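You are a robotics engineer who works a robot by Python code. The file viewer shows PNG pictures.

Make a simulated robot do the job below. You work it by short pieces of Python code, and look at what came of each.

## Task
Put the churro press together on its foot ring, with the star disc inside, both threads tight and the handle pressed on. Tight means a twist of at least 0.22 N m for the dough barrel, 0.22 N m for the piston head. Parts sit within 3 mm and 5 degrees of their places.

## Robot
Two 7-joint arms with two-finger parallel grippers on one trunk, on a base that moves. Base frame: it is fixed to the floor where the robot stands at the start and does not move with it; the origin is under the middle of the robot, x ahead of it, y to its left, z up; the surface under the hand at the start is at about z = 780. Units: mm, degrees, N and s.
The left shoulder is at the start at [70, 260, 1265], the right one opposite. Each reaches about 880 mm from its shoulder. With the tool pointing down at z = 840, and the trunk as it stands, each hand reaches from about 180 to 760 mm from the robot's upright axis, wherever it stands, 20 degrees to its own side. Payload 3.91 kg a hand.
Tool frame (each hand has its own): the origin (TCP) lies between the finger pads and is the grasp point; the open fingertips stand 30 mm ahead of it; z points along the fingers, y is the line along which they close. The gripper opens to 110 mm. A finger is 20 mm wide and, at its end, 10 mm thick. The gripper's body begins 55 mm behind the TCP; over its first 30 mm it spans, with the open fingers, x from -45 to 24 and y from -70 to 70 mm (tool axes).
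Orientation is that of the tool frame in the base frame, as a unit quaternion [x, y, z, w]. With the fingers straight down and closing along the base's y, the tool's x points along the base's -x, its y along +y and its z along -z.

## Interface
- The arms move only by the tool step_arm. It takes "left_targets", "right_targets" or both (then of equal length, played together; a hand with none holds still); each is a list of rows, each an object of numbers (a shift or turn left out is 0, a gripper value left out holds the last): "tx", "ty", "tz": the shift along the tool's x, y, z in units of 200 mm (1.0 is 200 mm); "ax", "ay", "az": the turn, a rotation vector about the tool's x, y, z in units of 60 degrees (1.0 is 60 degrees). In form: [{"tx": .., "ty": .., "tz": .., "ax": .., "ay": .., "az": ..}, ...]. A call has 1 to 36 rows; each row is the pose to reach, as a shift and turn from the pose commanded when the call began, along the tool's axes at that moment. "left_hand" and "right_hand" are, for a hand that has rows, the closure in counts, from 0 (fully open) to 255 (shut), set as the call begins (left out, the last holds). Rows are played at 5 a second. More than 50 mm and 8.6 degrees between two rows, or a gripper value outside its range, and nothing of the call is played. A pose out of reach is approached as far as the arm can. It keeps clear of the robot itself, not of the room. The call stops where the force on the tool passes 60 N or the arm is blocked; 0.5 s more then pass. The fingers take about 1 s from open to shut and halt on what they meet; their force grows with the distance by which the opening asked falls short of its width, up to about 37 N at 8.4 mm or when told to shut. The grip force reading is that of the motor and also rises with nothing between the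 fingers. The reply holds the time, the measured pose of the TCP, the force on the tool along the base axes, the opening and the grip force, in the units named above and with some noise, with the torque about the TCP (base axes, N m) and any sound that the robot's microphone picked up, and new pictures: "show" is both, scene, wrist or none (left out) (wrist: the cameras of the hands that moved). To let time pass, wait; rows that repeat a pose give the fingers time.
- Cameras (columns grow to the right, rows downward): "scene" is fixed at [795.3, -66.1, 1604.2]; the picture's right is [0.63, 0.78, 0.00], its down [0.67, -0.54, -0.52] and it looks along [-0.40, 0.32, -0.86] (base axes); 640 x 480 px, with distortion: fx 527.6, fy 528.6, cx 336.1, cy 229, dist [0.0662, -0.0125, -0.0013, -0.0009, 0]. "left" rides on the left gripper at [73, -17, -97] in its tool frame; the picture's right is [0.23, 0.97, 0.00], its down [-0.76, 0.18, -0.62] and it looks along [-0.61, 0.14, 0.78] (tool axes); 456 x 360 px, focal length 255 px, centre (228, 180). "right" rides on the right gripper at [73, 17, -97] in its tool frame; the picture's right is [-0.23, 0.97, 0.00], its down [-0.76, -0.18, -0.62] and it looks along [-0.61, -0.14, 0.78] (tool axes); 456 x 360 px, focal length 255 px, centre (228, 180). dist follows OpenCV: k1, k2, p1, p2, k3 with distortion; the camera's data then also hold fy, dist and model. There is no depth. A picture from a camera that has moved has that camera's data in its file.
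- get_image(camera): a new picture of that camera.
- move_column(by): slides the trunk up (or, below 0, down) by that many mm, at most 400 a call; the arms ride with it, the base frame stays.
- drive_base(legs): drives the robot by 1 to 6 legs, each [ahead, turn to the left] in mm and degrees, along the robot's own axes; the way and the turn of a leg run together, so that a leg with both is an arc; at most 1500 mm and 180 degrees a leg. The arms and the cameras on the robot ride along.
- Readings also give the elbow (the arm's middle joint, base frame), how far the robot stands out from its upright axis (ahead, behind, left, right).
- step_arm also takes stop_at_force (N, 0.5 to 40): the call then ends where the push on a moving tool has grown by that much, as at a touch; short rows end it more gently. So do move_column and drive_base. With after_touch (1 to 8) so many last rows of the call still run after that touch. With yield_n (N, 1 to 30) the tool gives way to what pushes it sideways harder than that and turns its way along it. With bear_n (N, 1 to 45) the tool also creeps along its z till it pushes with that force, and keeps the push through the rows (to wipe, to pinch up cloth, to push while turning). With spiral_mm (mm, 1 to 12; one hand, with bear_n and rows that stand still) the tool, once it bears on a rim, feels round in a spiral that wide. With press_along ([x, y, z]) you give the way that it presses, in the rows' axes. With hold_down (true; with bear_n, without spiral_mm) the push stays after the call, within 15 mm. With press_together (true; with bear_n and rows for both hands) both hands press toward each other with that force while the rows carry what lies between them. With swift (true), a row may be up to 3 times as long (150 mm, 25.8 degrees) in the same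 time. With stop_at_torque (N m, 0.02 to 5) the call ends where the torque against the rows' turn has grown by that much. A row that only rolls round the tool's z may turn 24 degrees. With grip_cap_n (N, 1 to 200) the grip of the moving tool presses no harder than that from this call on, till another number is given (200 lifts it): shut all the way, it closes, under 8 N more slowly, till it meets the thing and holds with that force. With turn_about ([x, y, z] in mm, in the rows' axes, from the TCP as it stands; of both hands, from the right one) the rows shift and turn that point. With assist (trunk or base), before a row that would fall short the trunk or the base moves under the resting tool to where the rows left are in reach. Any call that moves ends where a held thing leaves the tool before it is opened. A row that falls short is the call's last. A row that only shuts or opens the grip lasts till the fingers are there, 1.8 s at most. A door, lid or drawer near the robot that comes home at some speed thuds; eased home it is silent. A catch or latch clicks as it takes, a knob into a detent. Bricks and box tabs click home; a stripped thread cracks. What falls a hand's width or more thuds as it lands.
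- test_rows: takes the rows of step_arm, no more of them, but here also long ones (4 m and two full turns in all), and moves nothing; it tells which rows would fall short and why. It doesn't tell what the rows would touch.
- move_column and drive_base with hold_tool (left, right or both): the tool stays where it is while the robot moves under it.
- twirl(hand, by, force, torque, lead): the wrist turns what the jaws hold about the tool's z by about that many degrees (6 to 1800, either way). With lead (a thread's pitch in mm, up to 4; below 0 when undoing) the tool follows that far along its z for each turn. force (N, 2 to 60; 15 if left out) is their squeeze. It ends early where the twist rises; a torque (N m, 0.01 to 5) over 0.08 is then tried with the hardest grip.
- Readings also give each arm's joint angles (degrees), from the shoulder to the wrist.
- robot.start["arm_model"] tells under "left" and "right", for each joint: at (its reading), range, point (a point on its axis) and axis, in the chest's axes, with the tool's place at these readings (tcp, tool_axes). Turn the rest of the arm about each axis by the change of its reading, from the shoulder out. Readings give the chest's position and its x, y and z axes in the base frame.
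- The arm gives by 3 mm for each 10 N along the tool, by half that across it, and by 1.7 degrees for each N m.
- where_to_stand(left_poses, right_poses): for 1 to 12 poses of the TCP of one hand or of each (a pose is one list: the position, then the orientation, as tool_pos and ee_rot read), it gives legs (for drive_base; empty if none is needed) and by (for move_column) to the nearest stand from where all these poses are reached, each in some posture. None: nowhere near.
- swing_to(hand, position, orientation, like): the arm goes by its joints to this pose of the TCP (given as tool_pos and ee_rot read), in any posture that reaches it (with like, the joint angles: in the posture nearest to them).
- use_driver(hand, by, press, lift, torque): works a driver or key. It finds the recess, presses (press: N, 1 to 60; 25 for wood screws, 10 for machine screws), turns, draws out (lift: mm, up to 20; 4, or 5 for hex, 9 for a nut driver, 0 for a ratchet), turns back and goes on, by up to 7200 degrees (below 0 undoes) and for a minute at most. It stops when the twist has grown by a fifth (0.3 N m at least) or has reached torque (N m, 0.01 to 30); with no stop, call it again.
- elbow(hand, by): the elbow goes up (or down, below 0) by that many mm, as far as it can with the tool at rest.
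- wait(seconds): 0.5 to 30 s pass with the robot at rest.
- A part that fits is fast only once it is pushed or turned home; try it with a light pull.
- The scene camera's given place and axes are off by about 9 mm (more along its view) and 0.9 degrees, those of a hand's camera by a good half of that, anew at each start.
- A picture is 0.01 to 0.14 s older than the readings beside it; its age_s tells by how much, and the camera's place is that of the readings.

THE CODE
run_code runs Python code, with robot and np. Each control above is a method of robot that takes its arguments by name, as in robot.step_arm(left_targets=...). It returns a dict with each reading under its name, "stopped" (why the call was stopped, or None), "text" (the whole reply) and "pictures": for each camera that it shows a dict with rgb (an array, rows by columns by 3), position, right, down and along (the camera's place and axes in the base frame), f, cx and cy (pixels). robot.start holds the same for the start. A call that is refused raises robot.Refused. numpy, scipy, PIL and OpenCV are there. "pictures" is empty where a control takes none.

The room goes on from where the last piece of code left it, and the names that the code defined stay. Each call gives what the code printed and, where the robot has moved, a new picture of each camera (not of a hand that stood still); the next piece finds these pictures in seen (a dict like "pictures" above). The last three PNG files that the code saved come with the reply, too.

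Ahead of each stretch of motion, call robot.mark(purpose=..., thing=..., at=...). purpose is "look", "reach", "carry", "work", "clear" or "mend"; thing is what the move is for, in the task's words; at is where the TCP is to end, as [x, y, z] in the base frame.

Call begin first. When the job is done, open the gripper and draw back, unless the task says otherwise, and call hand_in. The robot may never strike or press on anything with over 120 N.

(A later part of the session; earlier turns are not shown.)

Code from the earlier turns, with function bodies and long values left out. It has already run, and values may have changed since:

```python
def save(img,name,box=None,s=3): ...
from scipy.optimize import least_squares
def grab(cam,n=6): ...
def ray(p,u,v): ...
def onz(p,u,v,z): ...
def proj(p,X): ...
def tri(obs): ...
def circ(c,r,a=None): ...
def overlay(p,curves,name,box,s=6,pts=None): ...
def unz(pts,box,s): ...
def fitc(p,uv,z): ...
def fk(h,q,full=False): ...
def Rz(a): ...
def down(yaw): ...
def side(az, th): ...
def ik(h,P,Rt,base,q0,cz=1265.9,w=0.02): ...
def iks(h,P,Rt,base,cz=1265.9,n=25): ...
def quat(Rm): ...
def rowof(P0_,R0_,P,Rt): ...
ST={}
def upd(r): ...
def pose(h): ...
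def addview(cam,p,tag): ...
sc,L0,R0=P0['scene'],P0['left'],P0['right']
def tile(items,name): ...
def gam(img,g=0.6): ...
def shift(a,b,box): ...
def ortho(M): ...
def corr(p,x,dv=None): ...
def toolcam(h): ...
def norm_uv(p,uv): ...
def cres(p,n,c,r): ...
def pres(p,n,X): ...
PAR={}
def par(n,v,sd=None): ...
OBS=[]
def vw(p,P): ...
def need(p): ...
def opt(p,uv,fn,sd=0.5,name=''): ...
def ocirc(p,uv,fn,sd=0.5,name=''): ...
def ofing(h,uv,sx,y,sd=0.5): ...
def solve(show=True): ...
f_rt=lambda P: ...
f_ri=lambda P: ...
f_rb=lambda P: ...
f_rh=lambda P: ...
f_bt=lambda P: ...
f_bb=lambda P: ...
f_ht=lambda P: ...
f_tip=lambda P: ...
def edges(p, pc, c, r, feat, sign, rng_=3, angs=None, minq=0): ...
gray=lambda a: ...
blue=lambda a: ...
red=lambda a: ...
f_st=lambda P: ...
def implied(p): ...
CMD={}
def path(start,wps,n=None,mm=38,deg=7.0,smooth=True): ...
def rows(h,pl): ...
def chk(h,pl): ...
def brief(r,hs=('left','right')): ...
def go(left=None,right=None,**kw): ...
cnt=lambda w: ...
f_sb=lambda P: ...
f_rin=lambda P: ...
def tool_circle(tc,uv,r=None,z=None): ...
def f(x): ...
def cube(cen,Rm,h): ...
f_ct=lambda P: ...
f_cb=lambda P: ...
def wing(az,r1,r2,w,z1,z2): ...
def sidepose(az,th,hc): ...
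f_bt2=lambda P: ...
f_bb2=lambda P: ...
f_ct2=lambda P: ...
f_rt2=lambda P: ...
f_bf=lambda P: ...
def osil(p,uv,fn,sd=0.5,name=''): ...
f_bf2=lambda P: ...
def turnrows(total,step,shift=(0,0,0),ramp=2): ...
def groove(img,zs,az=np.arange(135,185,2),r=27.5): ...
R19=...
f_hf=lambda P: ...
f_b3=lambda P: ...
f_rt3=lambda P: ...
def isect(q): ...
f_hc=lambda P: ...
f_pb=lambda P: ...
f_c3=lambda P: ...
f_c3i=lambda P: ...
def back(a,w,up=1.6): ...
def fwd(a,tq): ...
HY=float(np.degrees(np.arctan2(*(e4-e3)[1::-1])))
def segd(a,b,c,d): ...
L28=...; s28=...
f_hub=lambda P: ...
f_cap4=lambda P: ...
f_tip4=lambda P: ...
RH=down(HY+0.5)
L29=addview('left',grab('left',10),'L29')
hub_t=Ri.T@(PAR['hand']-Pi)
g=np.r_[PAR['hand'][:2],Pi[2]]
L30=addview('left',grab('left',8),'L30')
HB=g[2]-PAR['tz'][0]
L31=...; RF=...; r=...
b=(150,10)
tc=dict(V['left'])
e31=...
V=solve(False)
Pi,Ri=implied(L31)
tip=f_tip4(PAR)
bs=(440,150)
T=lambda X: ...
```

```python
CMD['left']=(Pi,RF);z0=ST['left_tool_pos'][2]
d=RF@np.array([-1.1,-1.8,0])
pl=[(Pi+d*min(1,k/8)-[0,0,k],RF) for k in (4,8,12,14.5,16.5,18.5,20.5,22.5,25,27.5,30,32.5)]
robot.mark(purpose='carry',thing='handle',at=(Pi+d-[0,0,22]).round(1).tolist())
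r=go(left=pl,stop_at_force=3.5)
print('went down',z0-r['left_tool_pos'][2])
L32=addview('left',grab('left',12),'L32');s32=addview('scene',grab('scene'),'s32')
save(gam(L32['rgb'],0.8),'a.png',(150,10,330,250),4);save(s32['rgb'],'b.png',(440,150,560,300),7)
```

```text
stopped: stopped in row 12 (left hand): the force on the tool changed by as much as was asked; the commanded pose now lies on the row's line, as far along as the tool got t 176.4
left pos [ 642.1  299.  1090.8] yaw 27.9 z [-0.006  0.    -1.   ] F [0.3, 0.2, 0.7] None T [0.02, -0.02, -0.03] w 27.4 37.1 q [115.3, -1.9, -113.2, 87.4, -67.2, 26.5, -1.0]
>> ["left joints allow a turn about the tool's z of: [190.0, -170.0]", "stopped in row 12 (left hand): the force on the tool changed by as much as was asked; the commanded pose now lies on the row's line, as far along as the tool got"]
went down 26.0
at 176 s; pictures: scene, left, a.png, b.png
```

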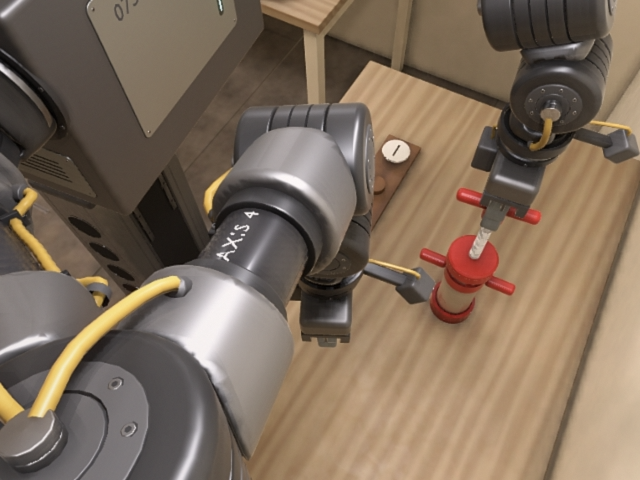

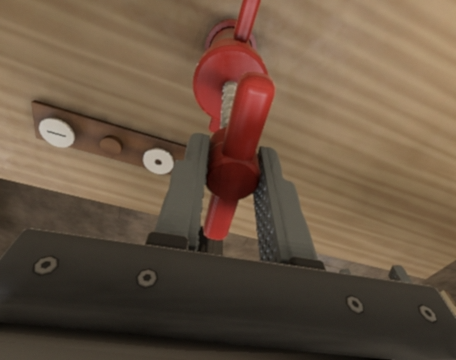

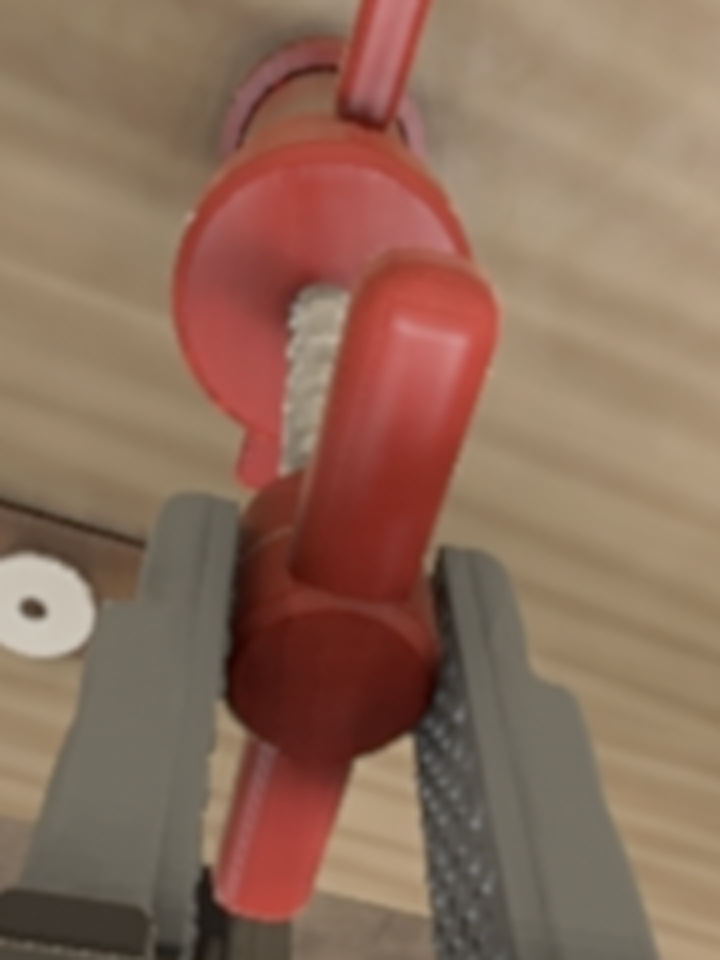

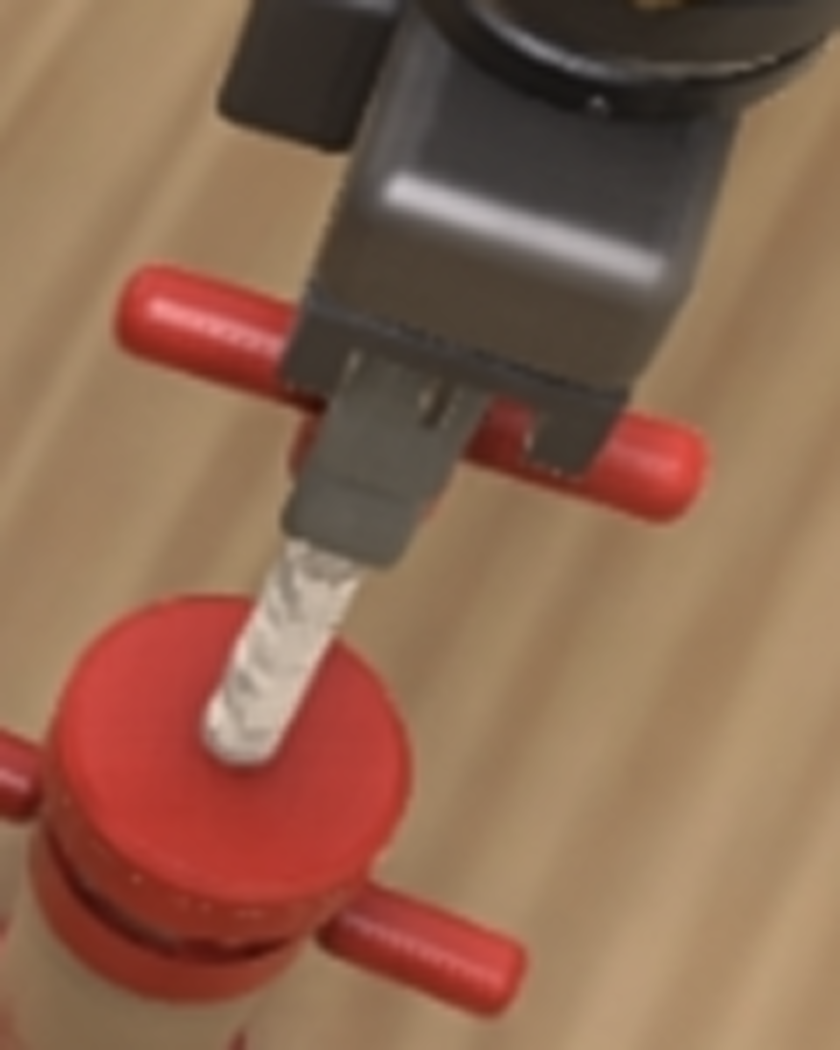

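```python
z1=ST['left_tool_pos'][2]
robot.mark(purpose='work',thing='handle',at=[642,299,1085])
r=upd(robot.step_arm(left_targets=[dict(tz=0)]*8,bear_n=26))
brief(r,['left']);print('sank',z1-r['left_tool_pos'][2])
L33=addview('left',grab('left',12),'L33');s33=addview('scene',grab('scene'),'s33')
save(gam(L33['rgb'],0.8),'a.png',(150,10,330,250),4);save(s33['rgb'],'b.png',(440,150,560,300),7)
print(shift(s32,s33,(452,182,478,206)),proj(V['s31'],[643,299,1076])-proj(V['s31'],[643,299,1077]))
```

```text
stopped: None t 178.2
left pos [ 641.5  297.8 1089. ] yaw 28.0 z [ 0.002  0.    -1.   ] F [0.2, 1.7, 24.6] [0.35, 1.72, 21.17] T [0.1, 0.02, -0.05] w 27.4 36.9 q [115.0, -1.9, -113.3, 87.3, -67.1, 26.0, -1.0]
>> ["left joints allow a turn about the tool's z of: [190.0, -170.0]", 'heard: snap']
sank 1.7999999999999545
[-0.5583502   0.44987214] [[-0.22418968  0.46101591]]
at 178 s; pictures: scene, a.png, b.png
```

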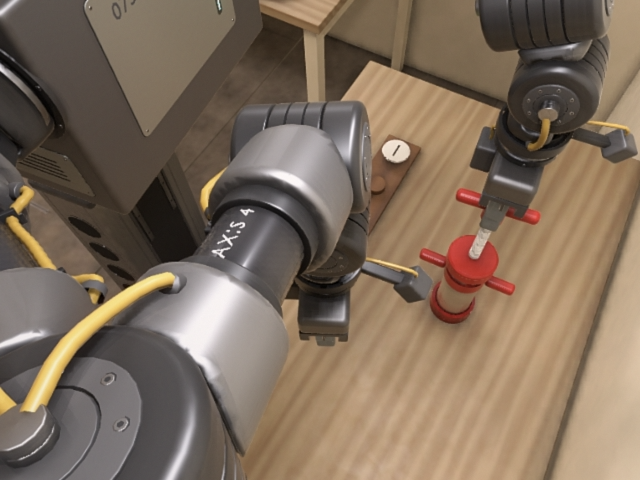

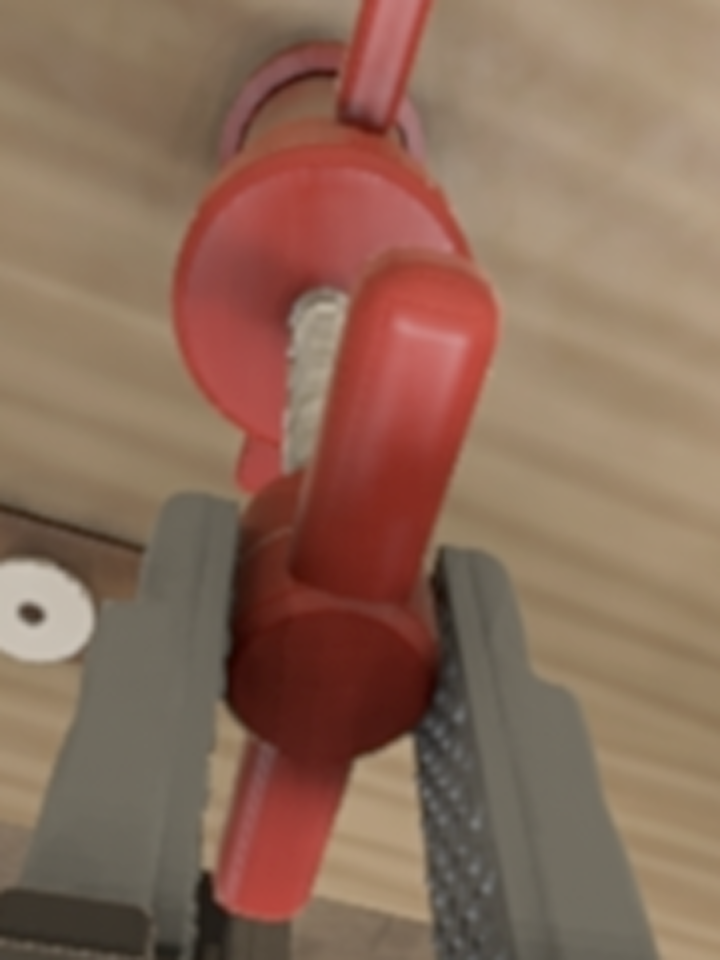

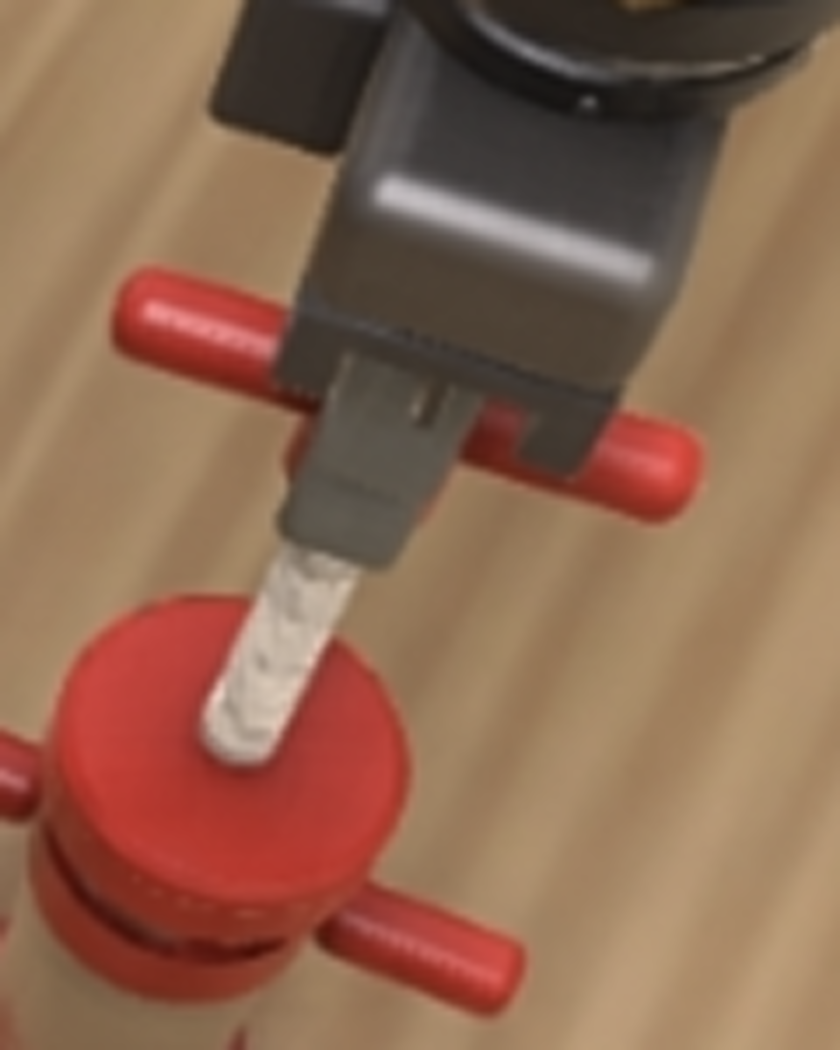

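```python
robot.mark(purpose='work',thing='handle',at=[642,298,1090])
r=upd(robot.step_arm(left_targets=[dict(tz=-k/200) for k in(3,6,8,9,9,9,9)]))
brief(r,['left'])
L34=addview('left',grab('left',12),'L34');s34=addview('scene',grab('scene'),'s34')
print('bar',shift(s33,s34,(452,182,478,206)),'cap/wing',shift(s33,s34,(485,272,520,298)))
save(s34['rgb'],'b.png',(420,170,560,335),6)
```

```text
stopped: None t 179.6
left pos [ 641.9  298.1 1089.1] yaw 27.9 z [ 0.  0. -1.] F [-0.2, 1.1, 5.4] [-0.38, 0.45, 4.95] T [0.07, -0.09, -0.02] w 27.4 36.7 q [115.1, -1.8, -113.1, 87.5, -67.2, 26.1, -0.9]
>> ["left joints allow a turn about the tool's z of: [190.0, -170.0]"]
bar [ 0.5318979  -0.05226474] cap/wing [ 0.02371461 -0.00192952]
at 180 s; pictures: scene, b.png
```

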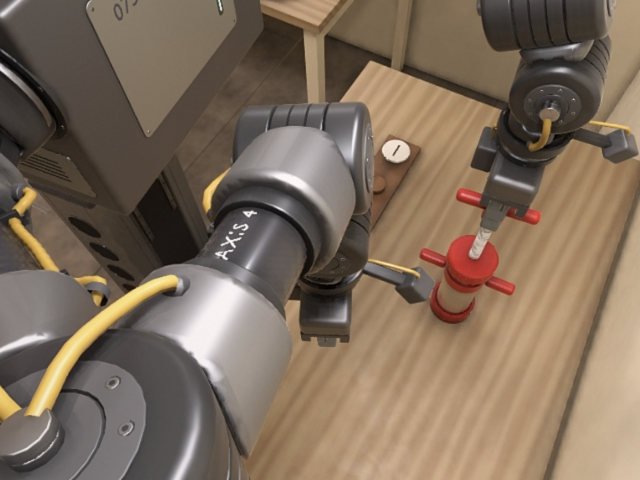

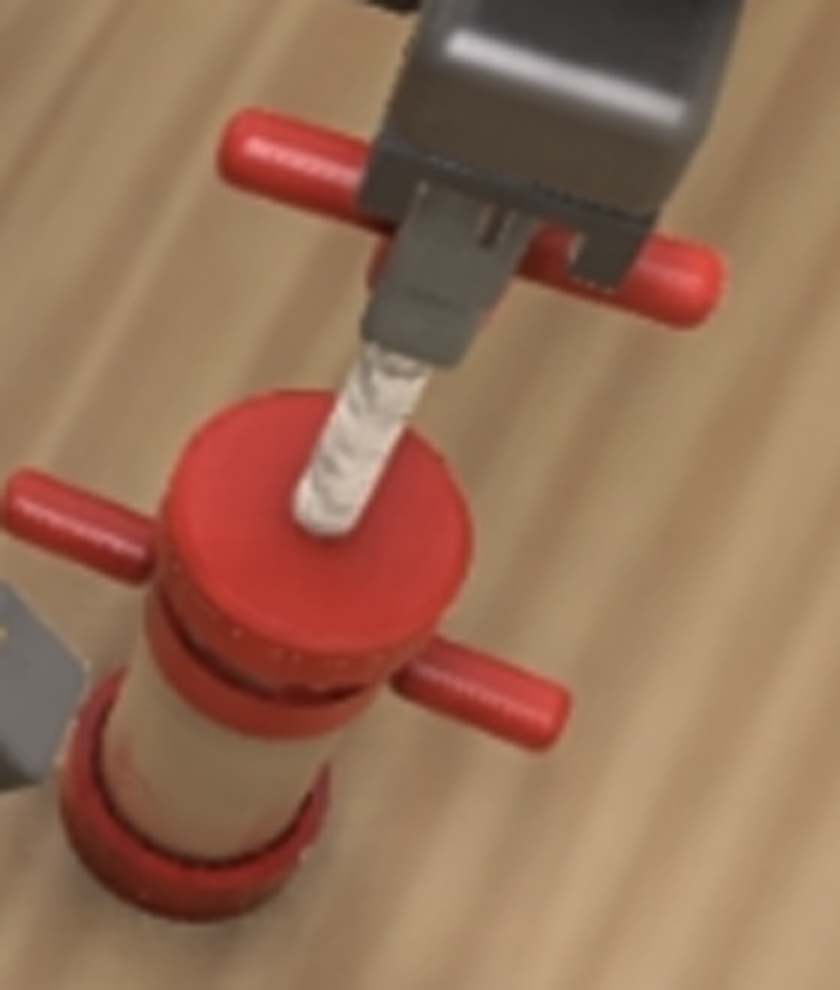

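```python
r=upd(robot.step_arm(left_targets=[dict(tz=-k/200) for k in(2,3.5,4.3,4.3,4.3,4.3,4.3)]))
brief(r,['left'])
L35=addview('left',grab('left',12),'L35');s35=addview('scene',grab('scene'),'s35')
print('bar',shift(s34,s35,(452,182,478,206)),'cap/wing',shift(s34,s35,(485,272,520,298)),'ring',shift(s34,s35,(432,305,475,328)))
```

```text
stopped: None t 181.1
left pos [ 642.   299.1 1089.3] yaw 27.8 z [-0.006 -0.001 -1.   ] F [0.4, -0.9, -4.4] [-0.14, 0.02, -4.22] T [-0.03, 0.05, -0.01] w 27.4 37.0 q [115.1, -1.8, -113.0, 87.4, -67.4, 26.4, -1.0]
>> ["left joints allow a turn about the tool's z of: [190.0, -170.0]"]
bar [ 0.24842381 -0.04871134] cap/wing [-0.40886712 -0.03558129] ring [-0.728948  -0.3002803]
at 181 s; pictures: scene
```

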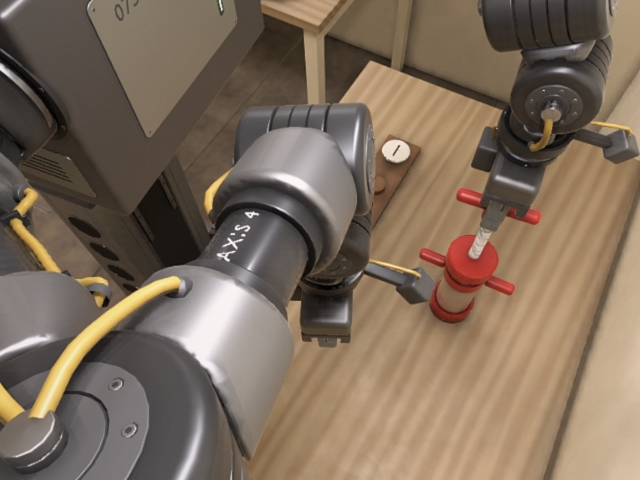

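```python
robot.mark(purpose='work',thing='handle',at=[642,299,1089])
r=upd(robot.step_arm(left_targets=[dict(tz=1.5/200),dict(tz=2.4/200),dict(tz=2.4/200)]));brief(r,['left'])
P,Rt=pose('left');CMD['left']=(P,RF)
pl=[(P,RF)]+path(CMD['left'],[(P+[0,0,30],RF),(P+[-14,20,55],RF),(np.array([570,430,1150.]),RF)],n=10)
t=robot.test_rows(left_targets=rows('left',pl))['text'];print(t,chk('left',pl))
if 'short' not in t:
    robot.mark(purpose='clear',thing='handle',at=[570,430,1150])
    r=go(left=pl,left_hand=cnt(64))
    L36=addview('left',grab('left',10),'L36');s36=addview('scene',grab('scene',10),'s36')
    save(s36['rgb'],'b.png',(410,170,560,335),6);save(gam(L36['rgb'],0.8),'a.png',None,2)
```

```text
stopped: None t 182.0
left pos [ 641.7  299.6 1088.9] yaw 27.8 z [-0.004 -0.001 -1.   ] F [-0.4, -1.1, -0.6] None T [-0.02, 0.02, 0.01] w 27.4 36.9 q [115.0, -1.6, -113.0, 87.6, -67.3, 26.2, -1.0]
>> ["left joints allow a turn about the tool's z of: [190.0, -170.0]"]
every row is in reach (np.float64(25.0), np.float64(0.0))
stopped: None t 185.2
left pos [ 571.1  429.9 1149.7] yaw 27.8 z [-0.004 -0.001 -1.   ] F [0.0, 0.4, -0.2] None T [0.01, 0.01, -0.02] w 64.1 0.0 q [123.4, 18.8, -114.5, 101.1, -71.4, 28.6, -10.3]
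>> ["left joints allow a turn about the tool's z of: [170.0, -180.0]"]
at 185 s; pictures: scene, left, b.png, a.png
```

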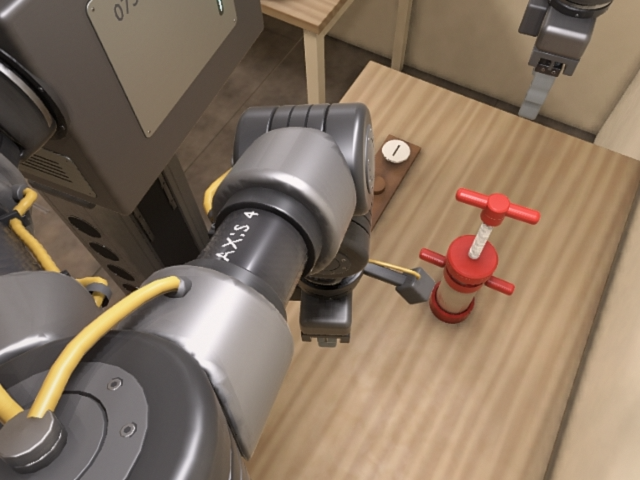

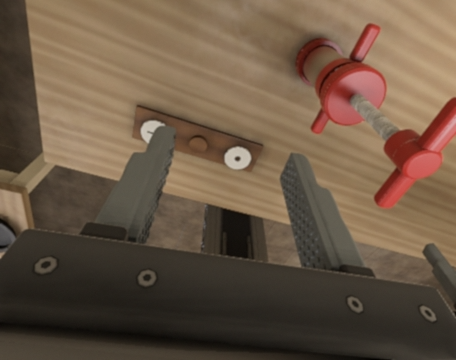

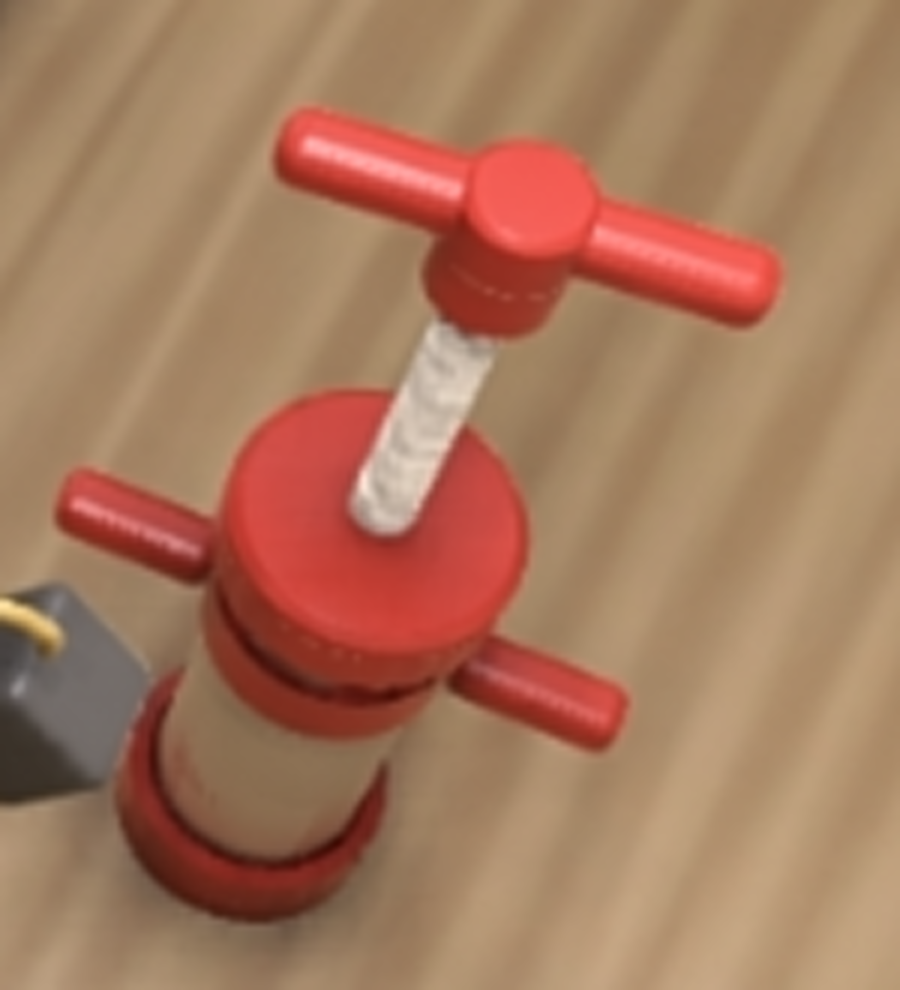

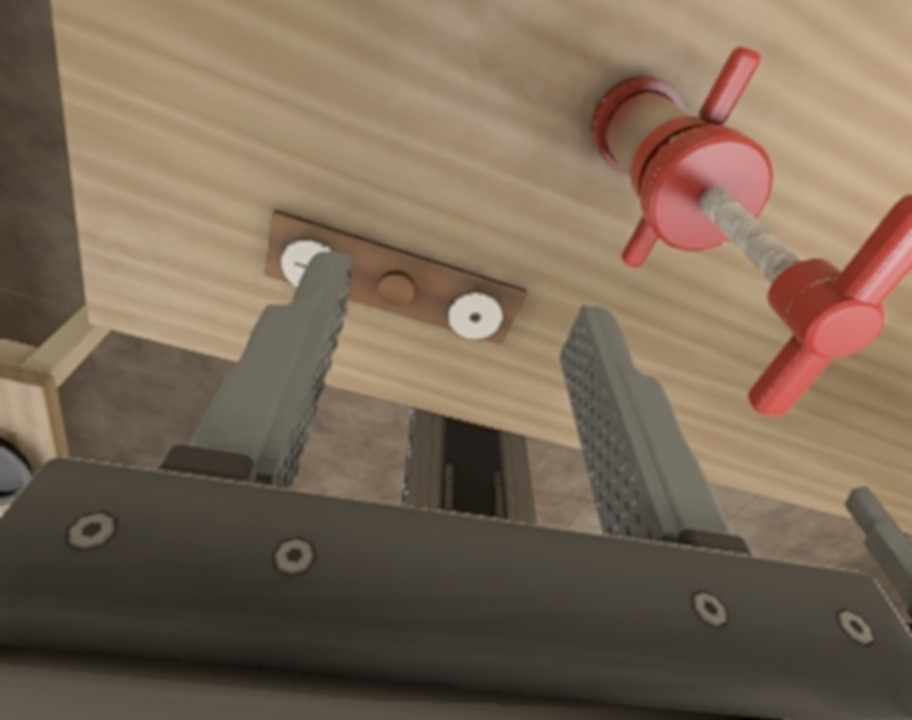

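```python
par('hub5',[643,299,1082.]);par('cap5',[643,299,951.])
opt(s36,unz([(531,192)],(410,170),6)[0],'hub5',0.5);opt(L36,unz([(848,327)],(0,0),2)[0],'hub5',0.7)
ocirc(s36,unz([(175-1,490),(189,420),(239,378),(304,365),(419,410),(460,480),(450,550),(398,598),(328,610),(248,590),(193,545)],(420,175),6),lambda P:(P['cap5'],P['hface'][0]),0.6,'cap5')
ocirc(L36,unz([(655,200),(672,158),(712,139),(752,150),(767,182),(755,215),(695,246),(665,233)],(0,0),2),lambda P:(P['cap5'],P['hface'][0]),0.9,'cap5')
need(L36);V=solve(False)
hubH=PAR['hand'][2]-PAR['tz'][0];rod=PAR['headd'][2]-PAR['headd'][0]-1
print('hub top',PAR['hub5'],'cap',PAR['cap5'],'barrel top',PAR['btop'],'on peg',PAR['cap5'][2]+rod-(PAR['hub5'][2]-hubH))
a=unz([(432,256)],(420,175),6)[0];zz=np.arange(1040,1066,.2);print('shoulder z',zz[np.argmin([np.linalg.norm(proj(V['s28'],np.r_[PAR['axis4'],z])[0]-a) for z in zz])],'hub bottom',PAR['hub5'][2]-hubH)
print('round',proj(V['L36'],PAR['round']),unz([(475,317)],(0,0),2),'slit shift',shift(sc,s36,(382,138,412,166)))
```

```text
hub top [ 642.31986317  299.49558559 1084.66292338] cap [642.31146494 299.50519251 949.15178148] barrel top [643.31813282 299.59870559 944.1926635 ] on peg 9.067845134578192
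shoulder z 1051.6000000000026 hub bottom 1055.44077511557
round [[237.64268829 158.25049841]] [[237.25 158.25]] slit shift [-0.07317096 -0.13203621]
at 185 s; pictures: none, as the robot has not moved
```

```python
s37=grab('scene',24);L37=grab('left',16)
tile([(s28['rgb'],(472,190,516,240),11),(s37['rgb'],(472,190,516,240),11)],'a.png')
save(L37['rgb'],'b.png',(345,85,456,195),9)
tile([(R19['rgb'],(200,85,245,135),11),(sc['rgb'],(449,155,494,205),11)],'c.png')
print(shift(s28,s37,(445,250,500,295)))
```

```text
[-0.46367782  0.05971093]
at 185 s; pictures: a.png, b.png, c.png
```

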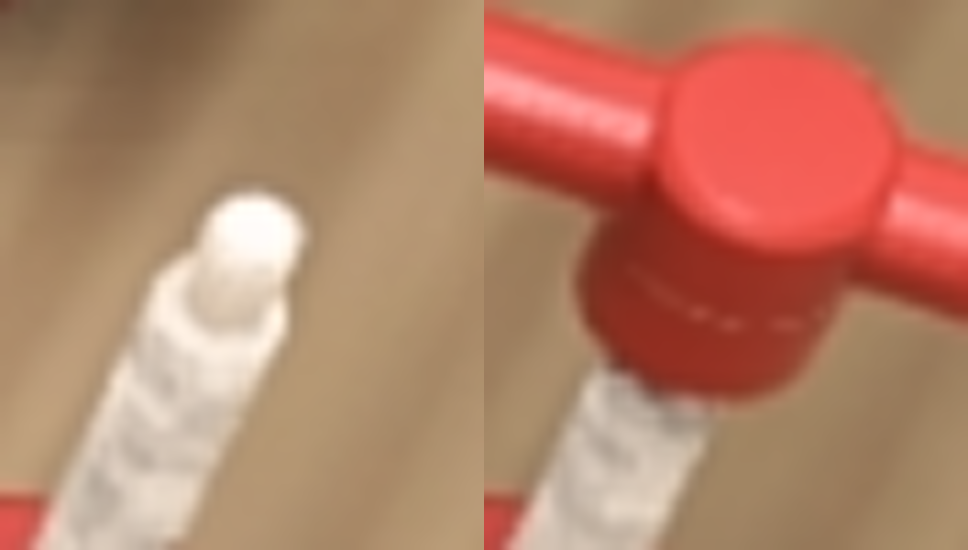

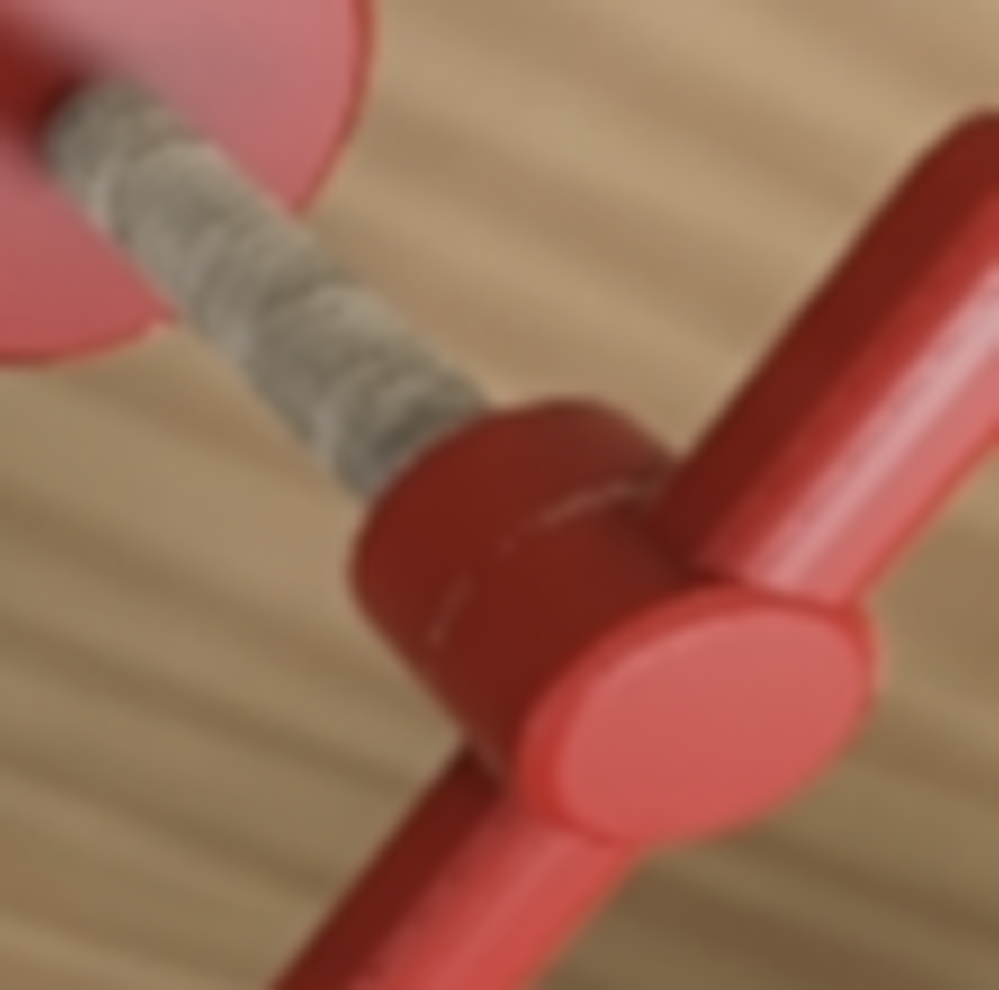

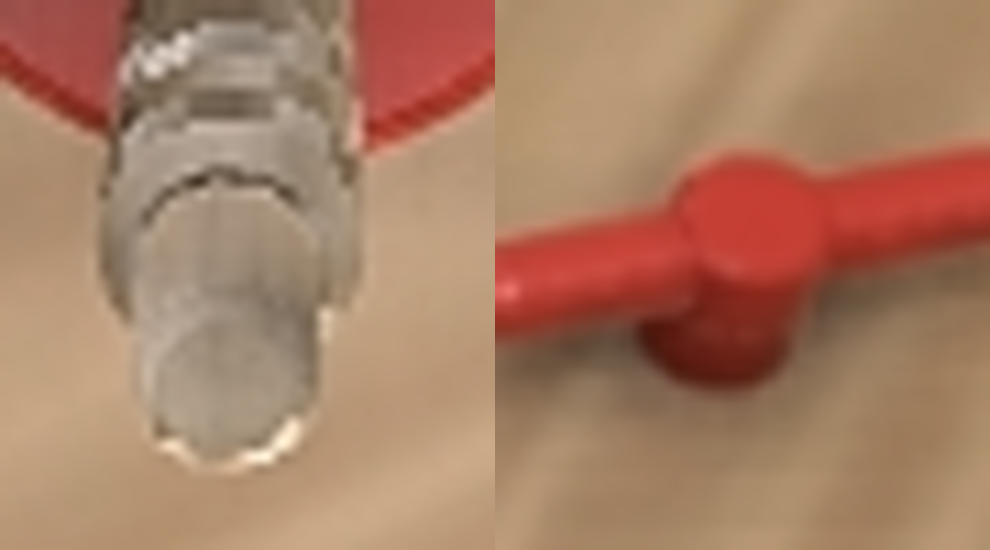

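```python
v=V['s28'];b=(472,190);sh_=np.array([-0.464,0.06])
def fitz(uv,r=None):
    n=norm_uv(v,uv)
    s=least_squares(lambda x:cres(v,n,np.r_[PAR['axis4'],x[0]],x[1] if r is None else r),[1052,8. if r is None else r]);return s.x.round(1),np.std(s.fun).round(2)
print('shoulder',fitz(unz([(190,252),(163,270),(151,297),(290,318),(287,295),(175,335),(215,355),(260,350)],b,11)))
print('peg base',fitz(unz([(184,292),(192,318),(215,333),(245,332),(266,315)],b,11)))
hb=unz(np.array([(578,265),(577,300),(595,345),(640,383),(690,401),(740,403),(785,387),(812,355)])-[484,0],b,11)-sh_
print('hub bottom',fitz(hb,14.0),fitz(hb))
print('seam',fitz(unz(np.array([(640,275),(665,295),(700,315),(730,324),(790,324),(818,315)])-[484,0],b,11)-sh_,14.0),'tip',f_tip4(PAR))
```

```text
shoulder (array([1052.2,    7.3]), np.float64(0.18))
peg base (array([1052.9,    4.7]), np.float64(0.19))
hub bottom (array([1053.3,   14. ]), np.float64(0.23)) (array([1052.4,   13.5]), np.float64(0.15))
seam (array([1069.6,   14. ]), np.float64(0.05)) tip [ 643.33983797  299.43265998 1065.69439572]
at 185 s; pictures: none, as the robot has not moved
```

Request:
hand_in()

```text
Handed in.
```

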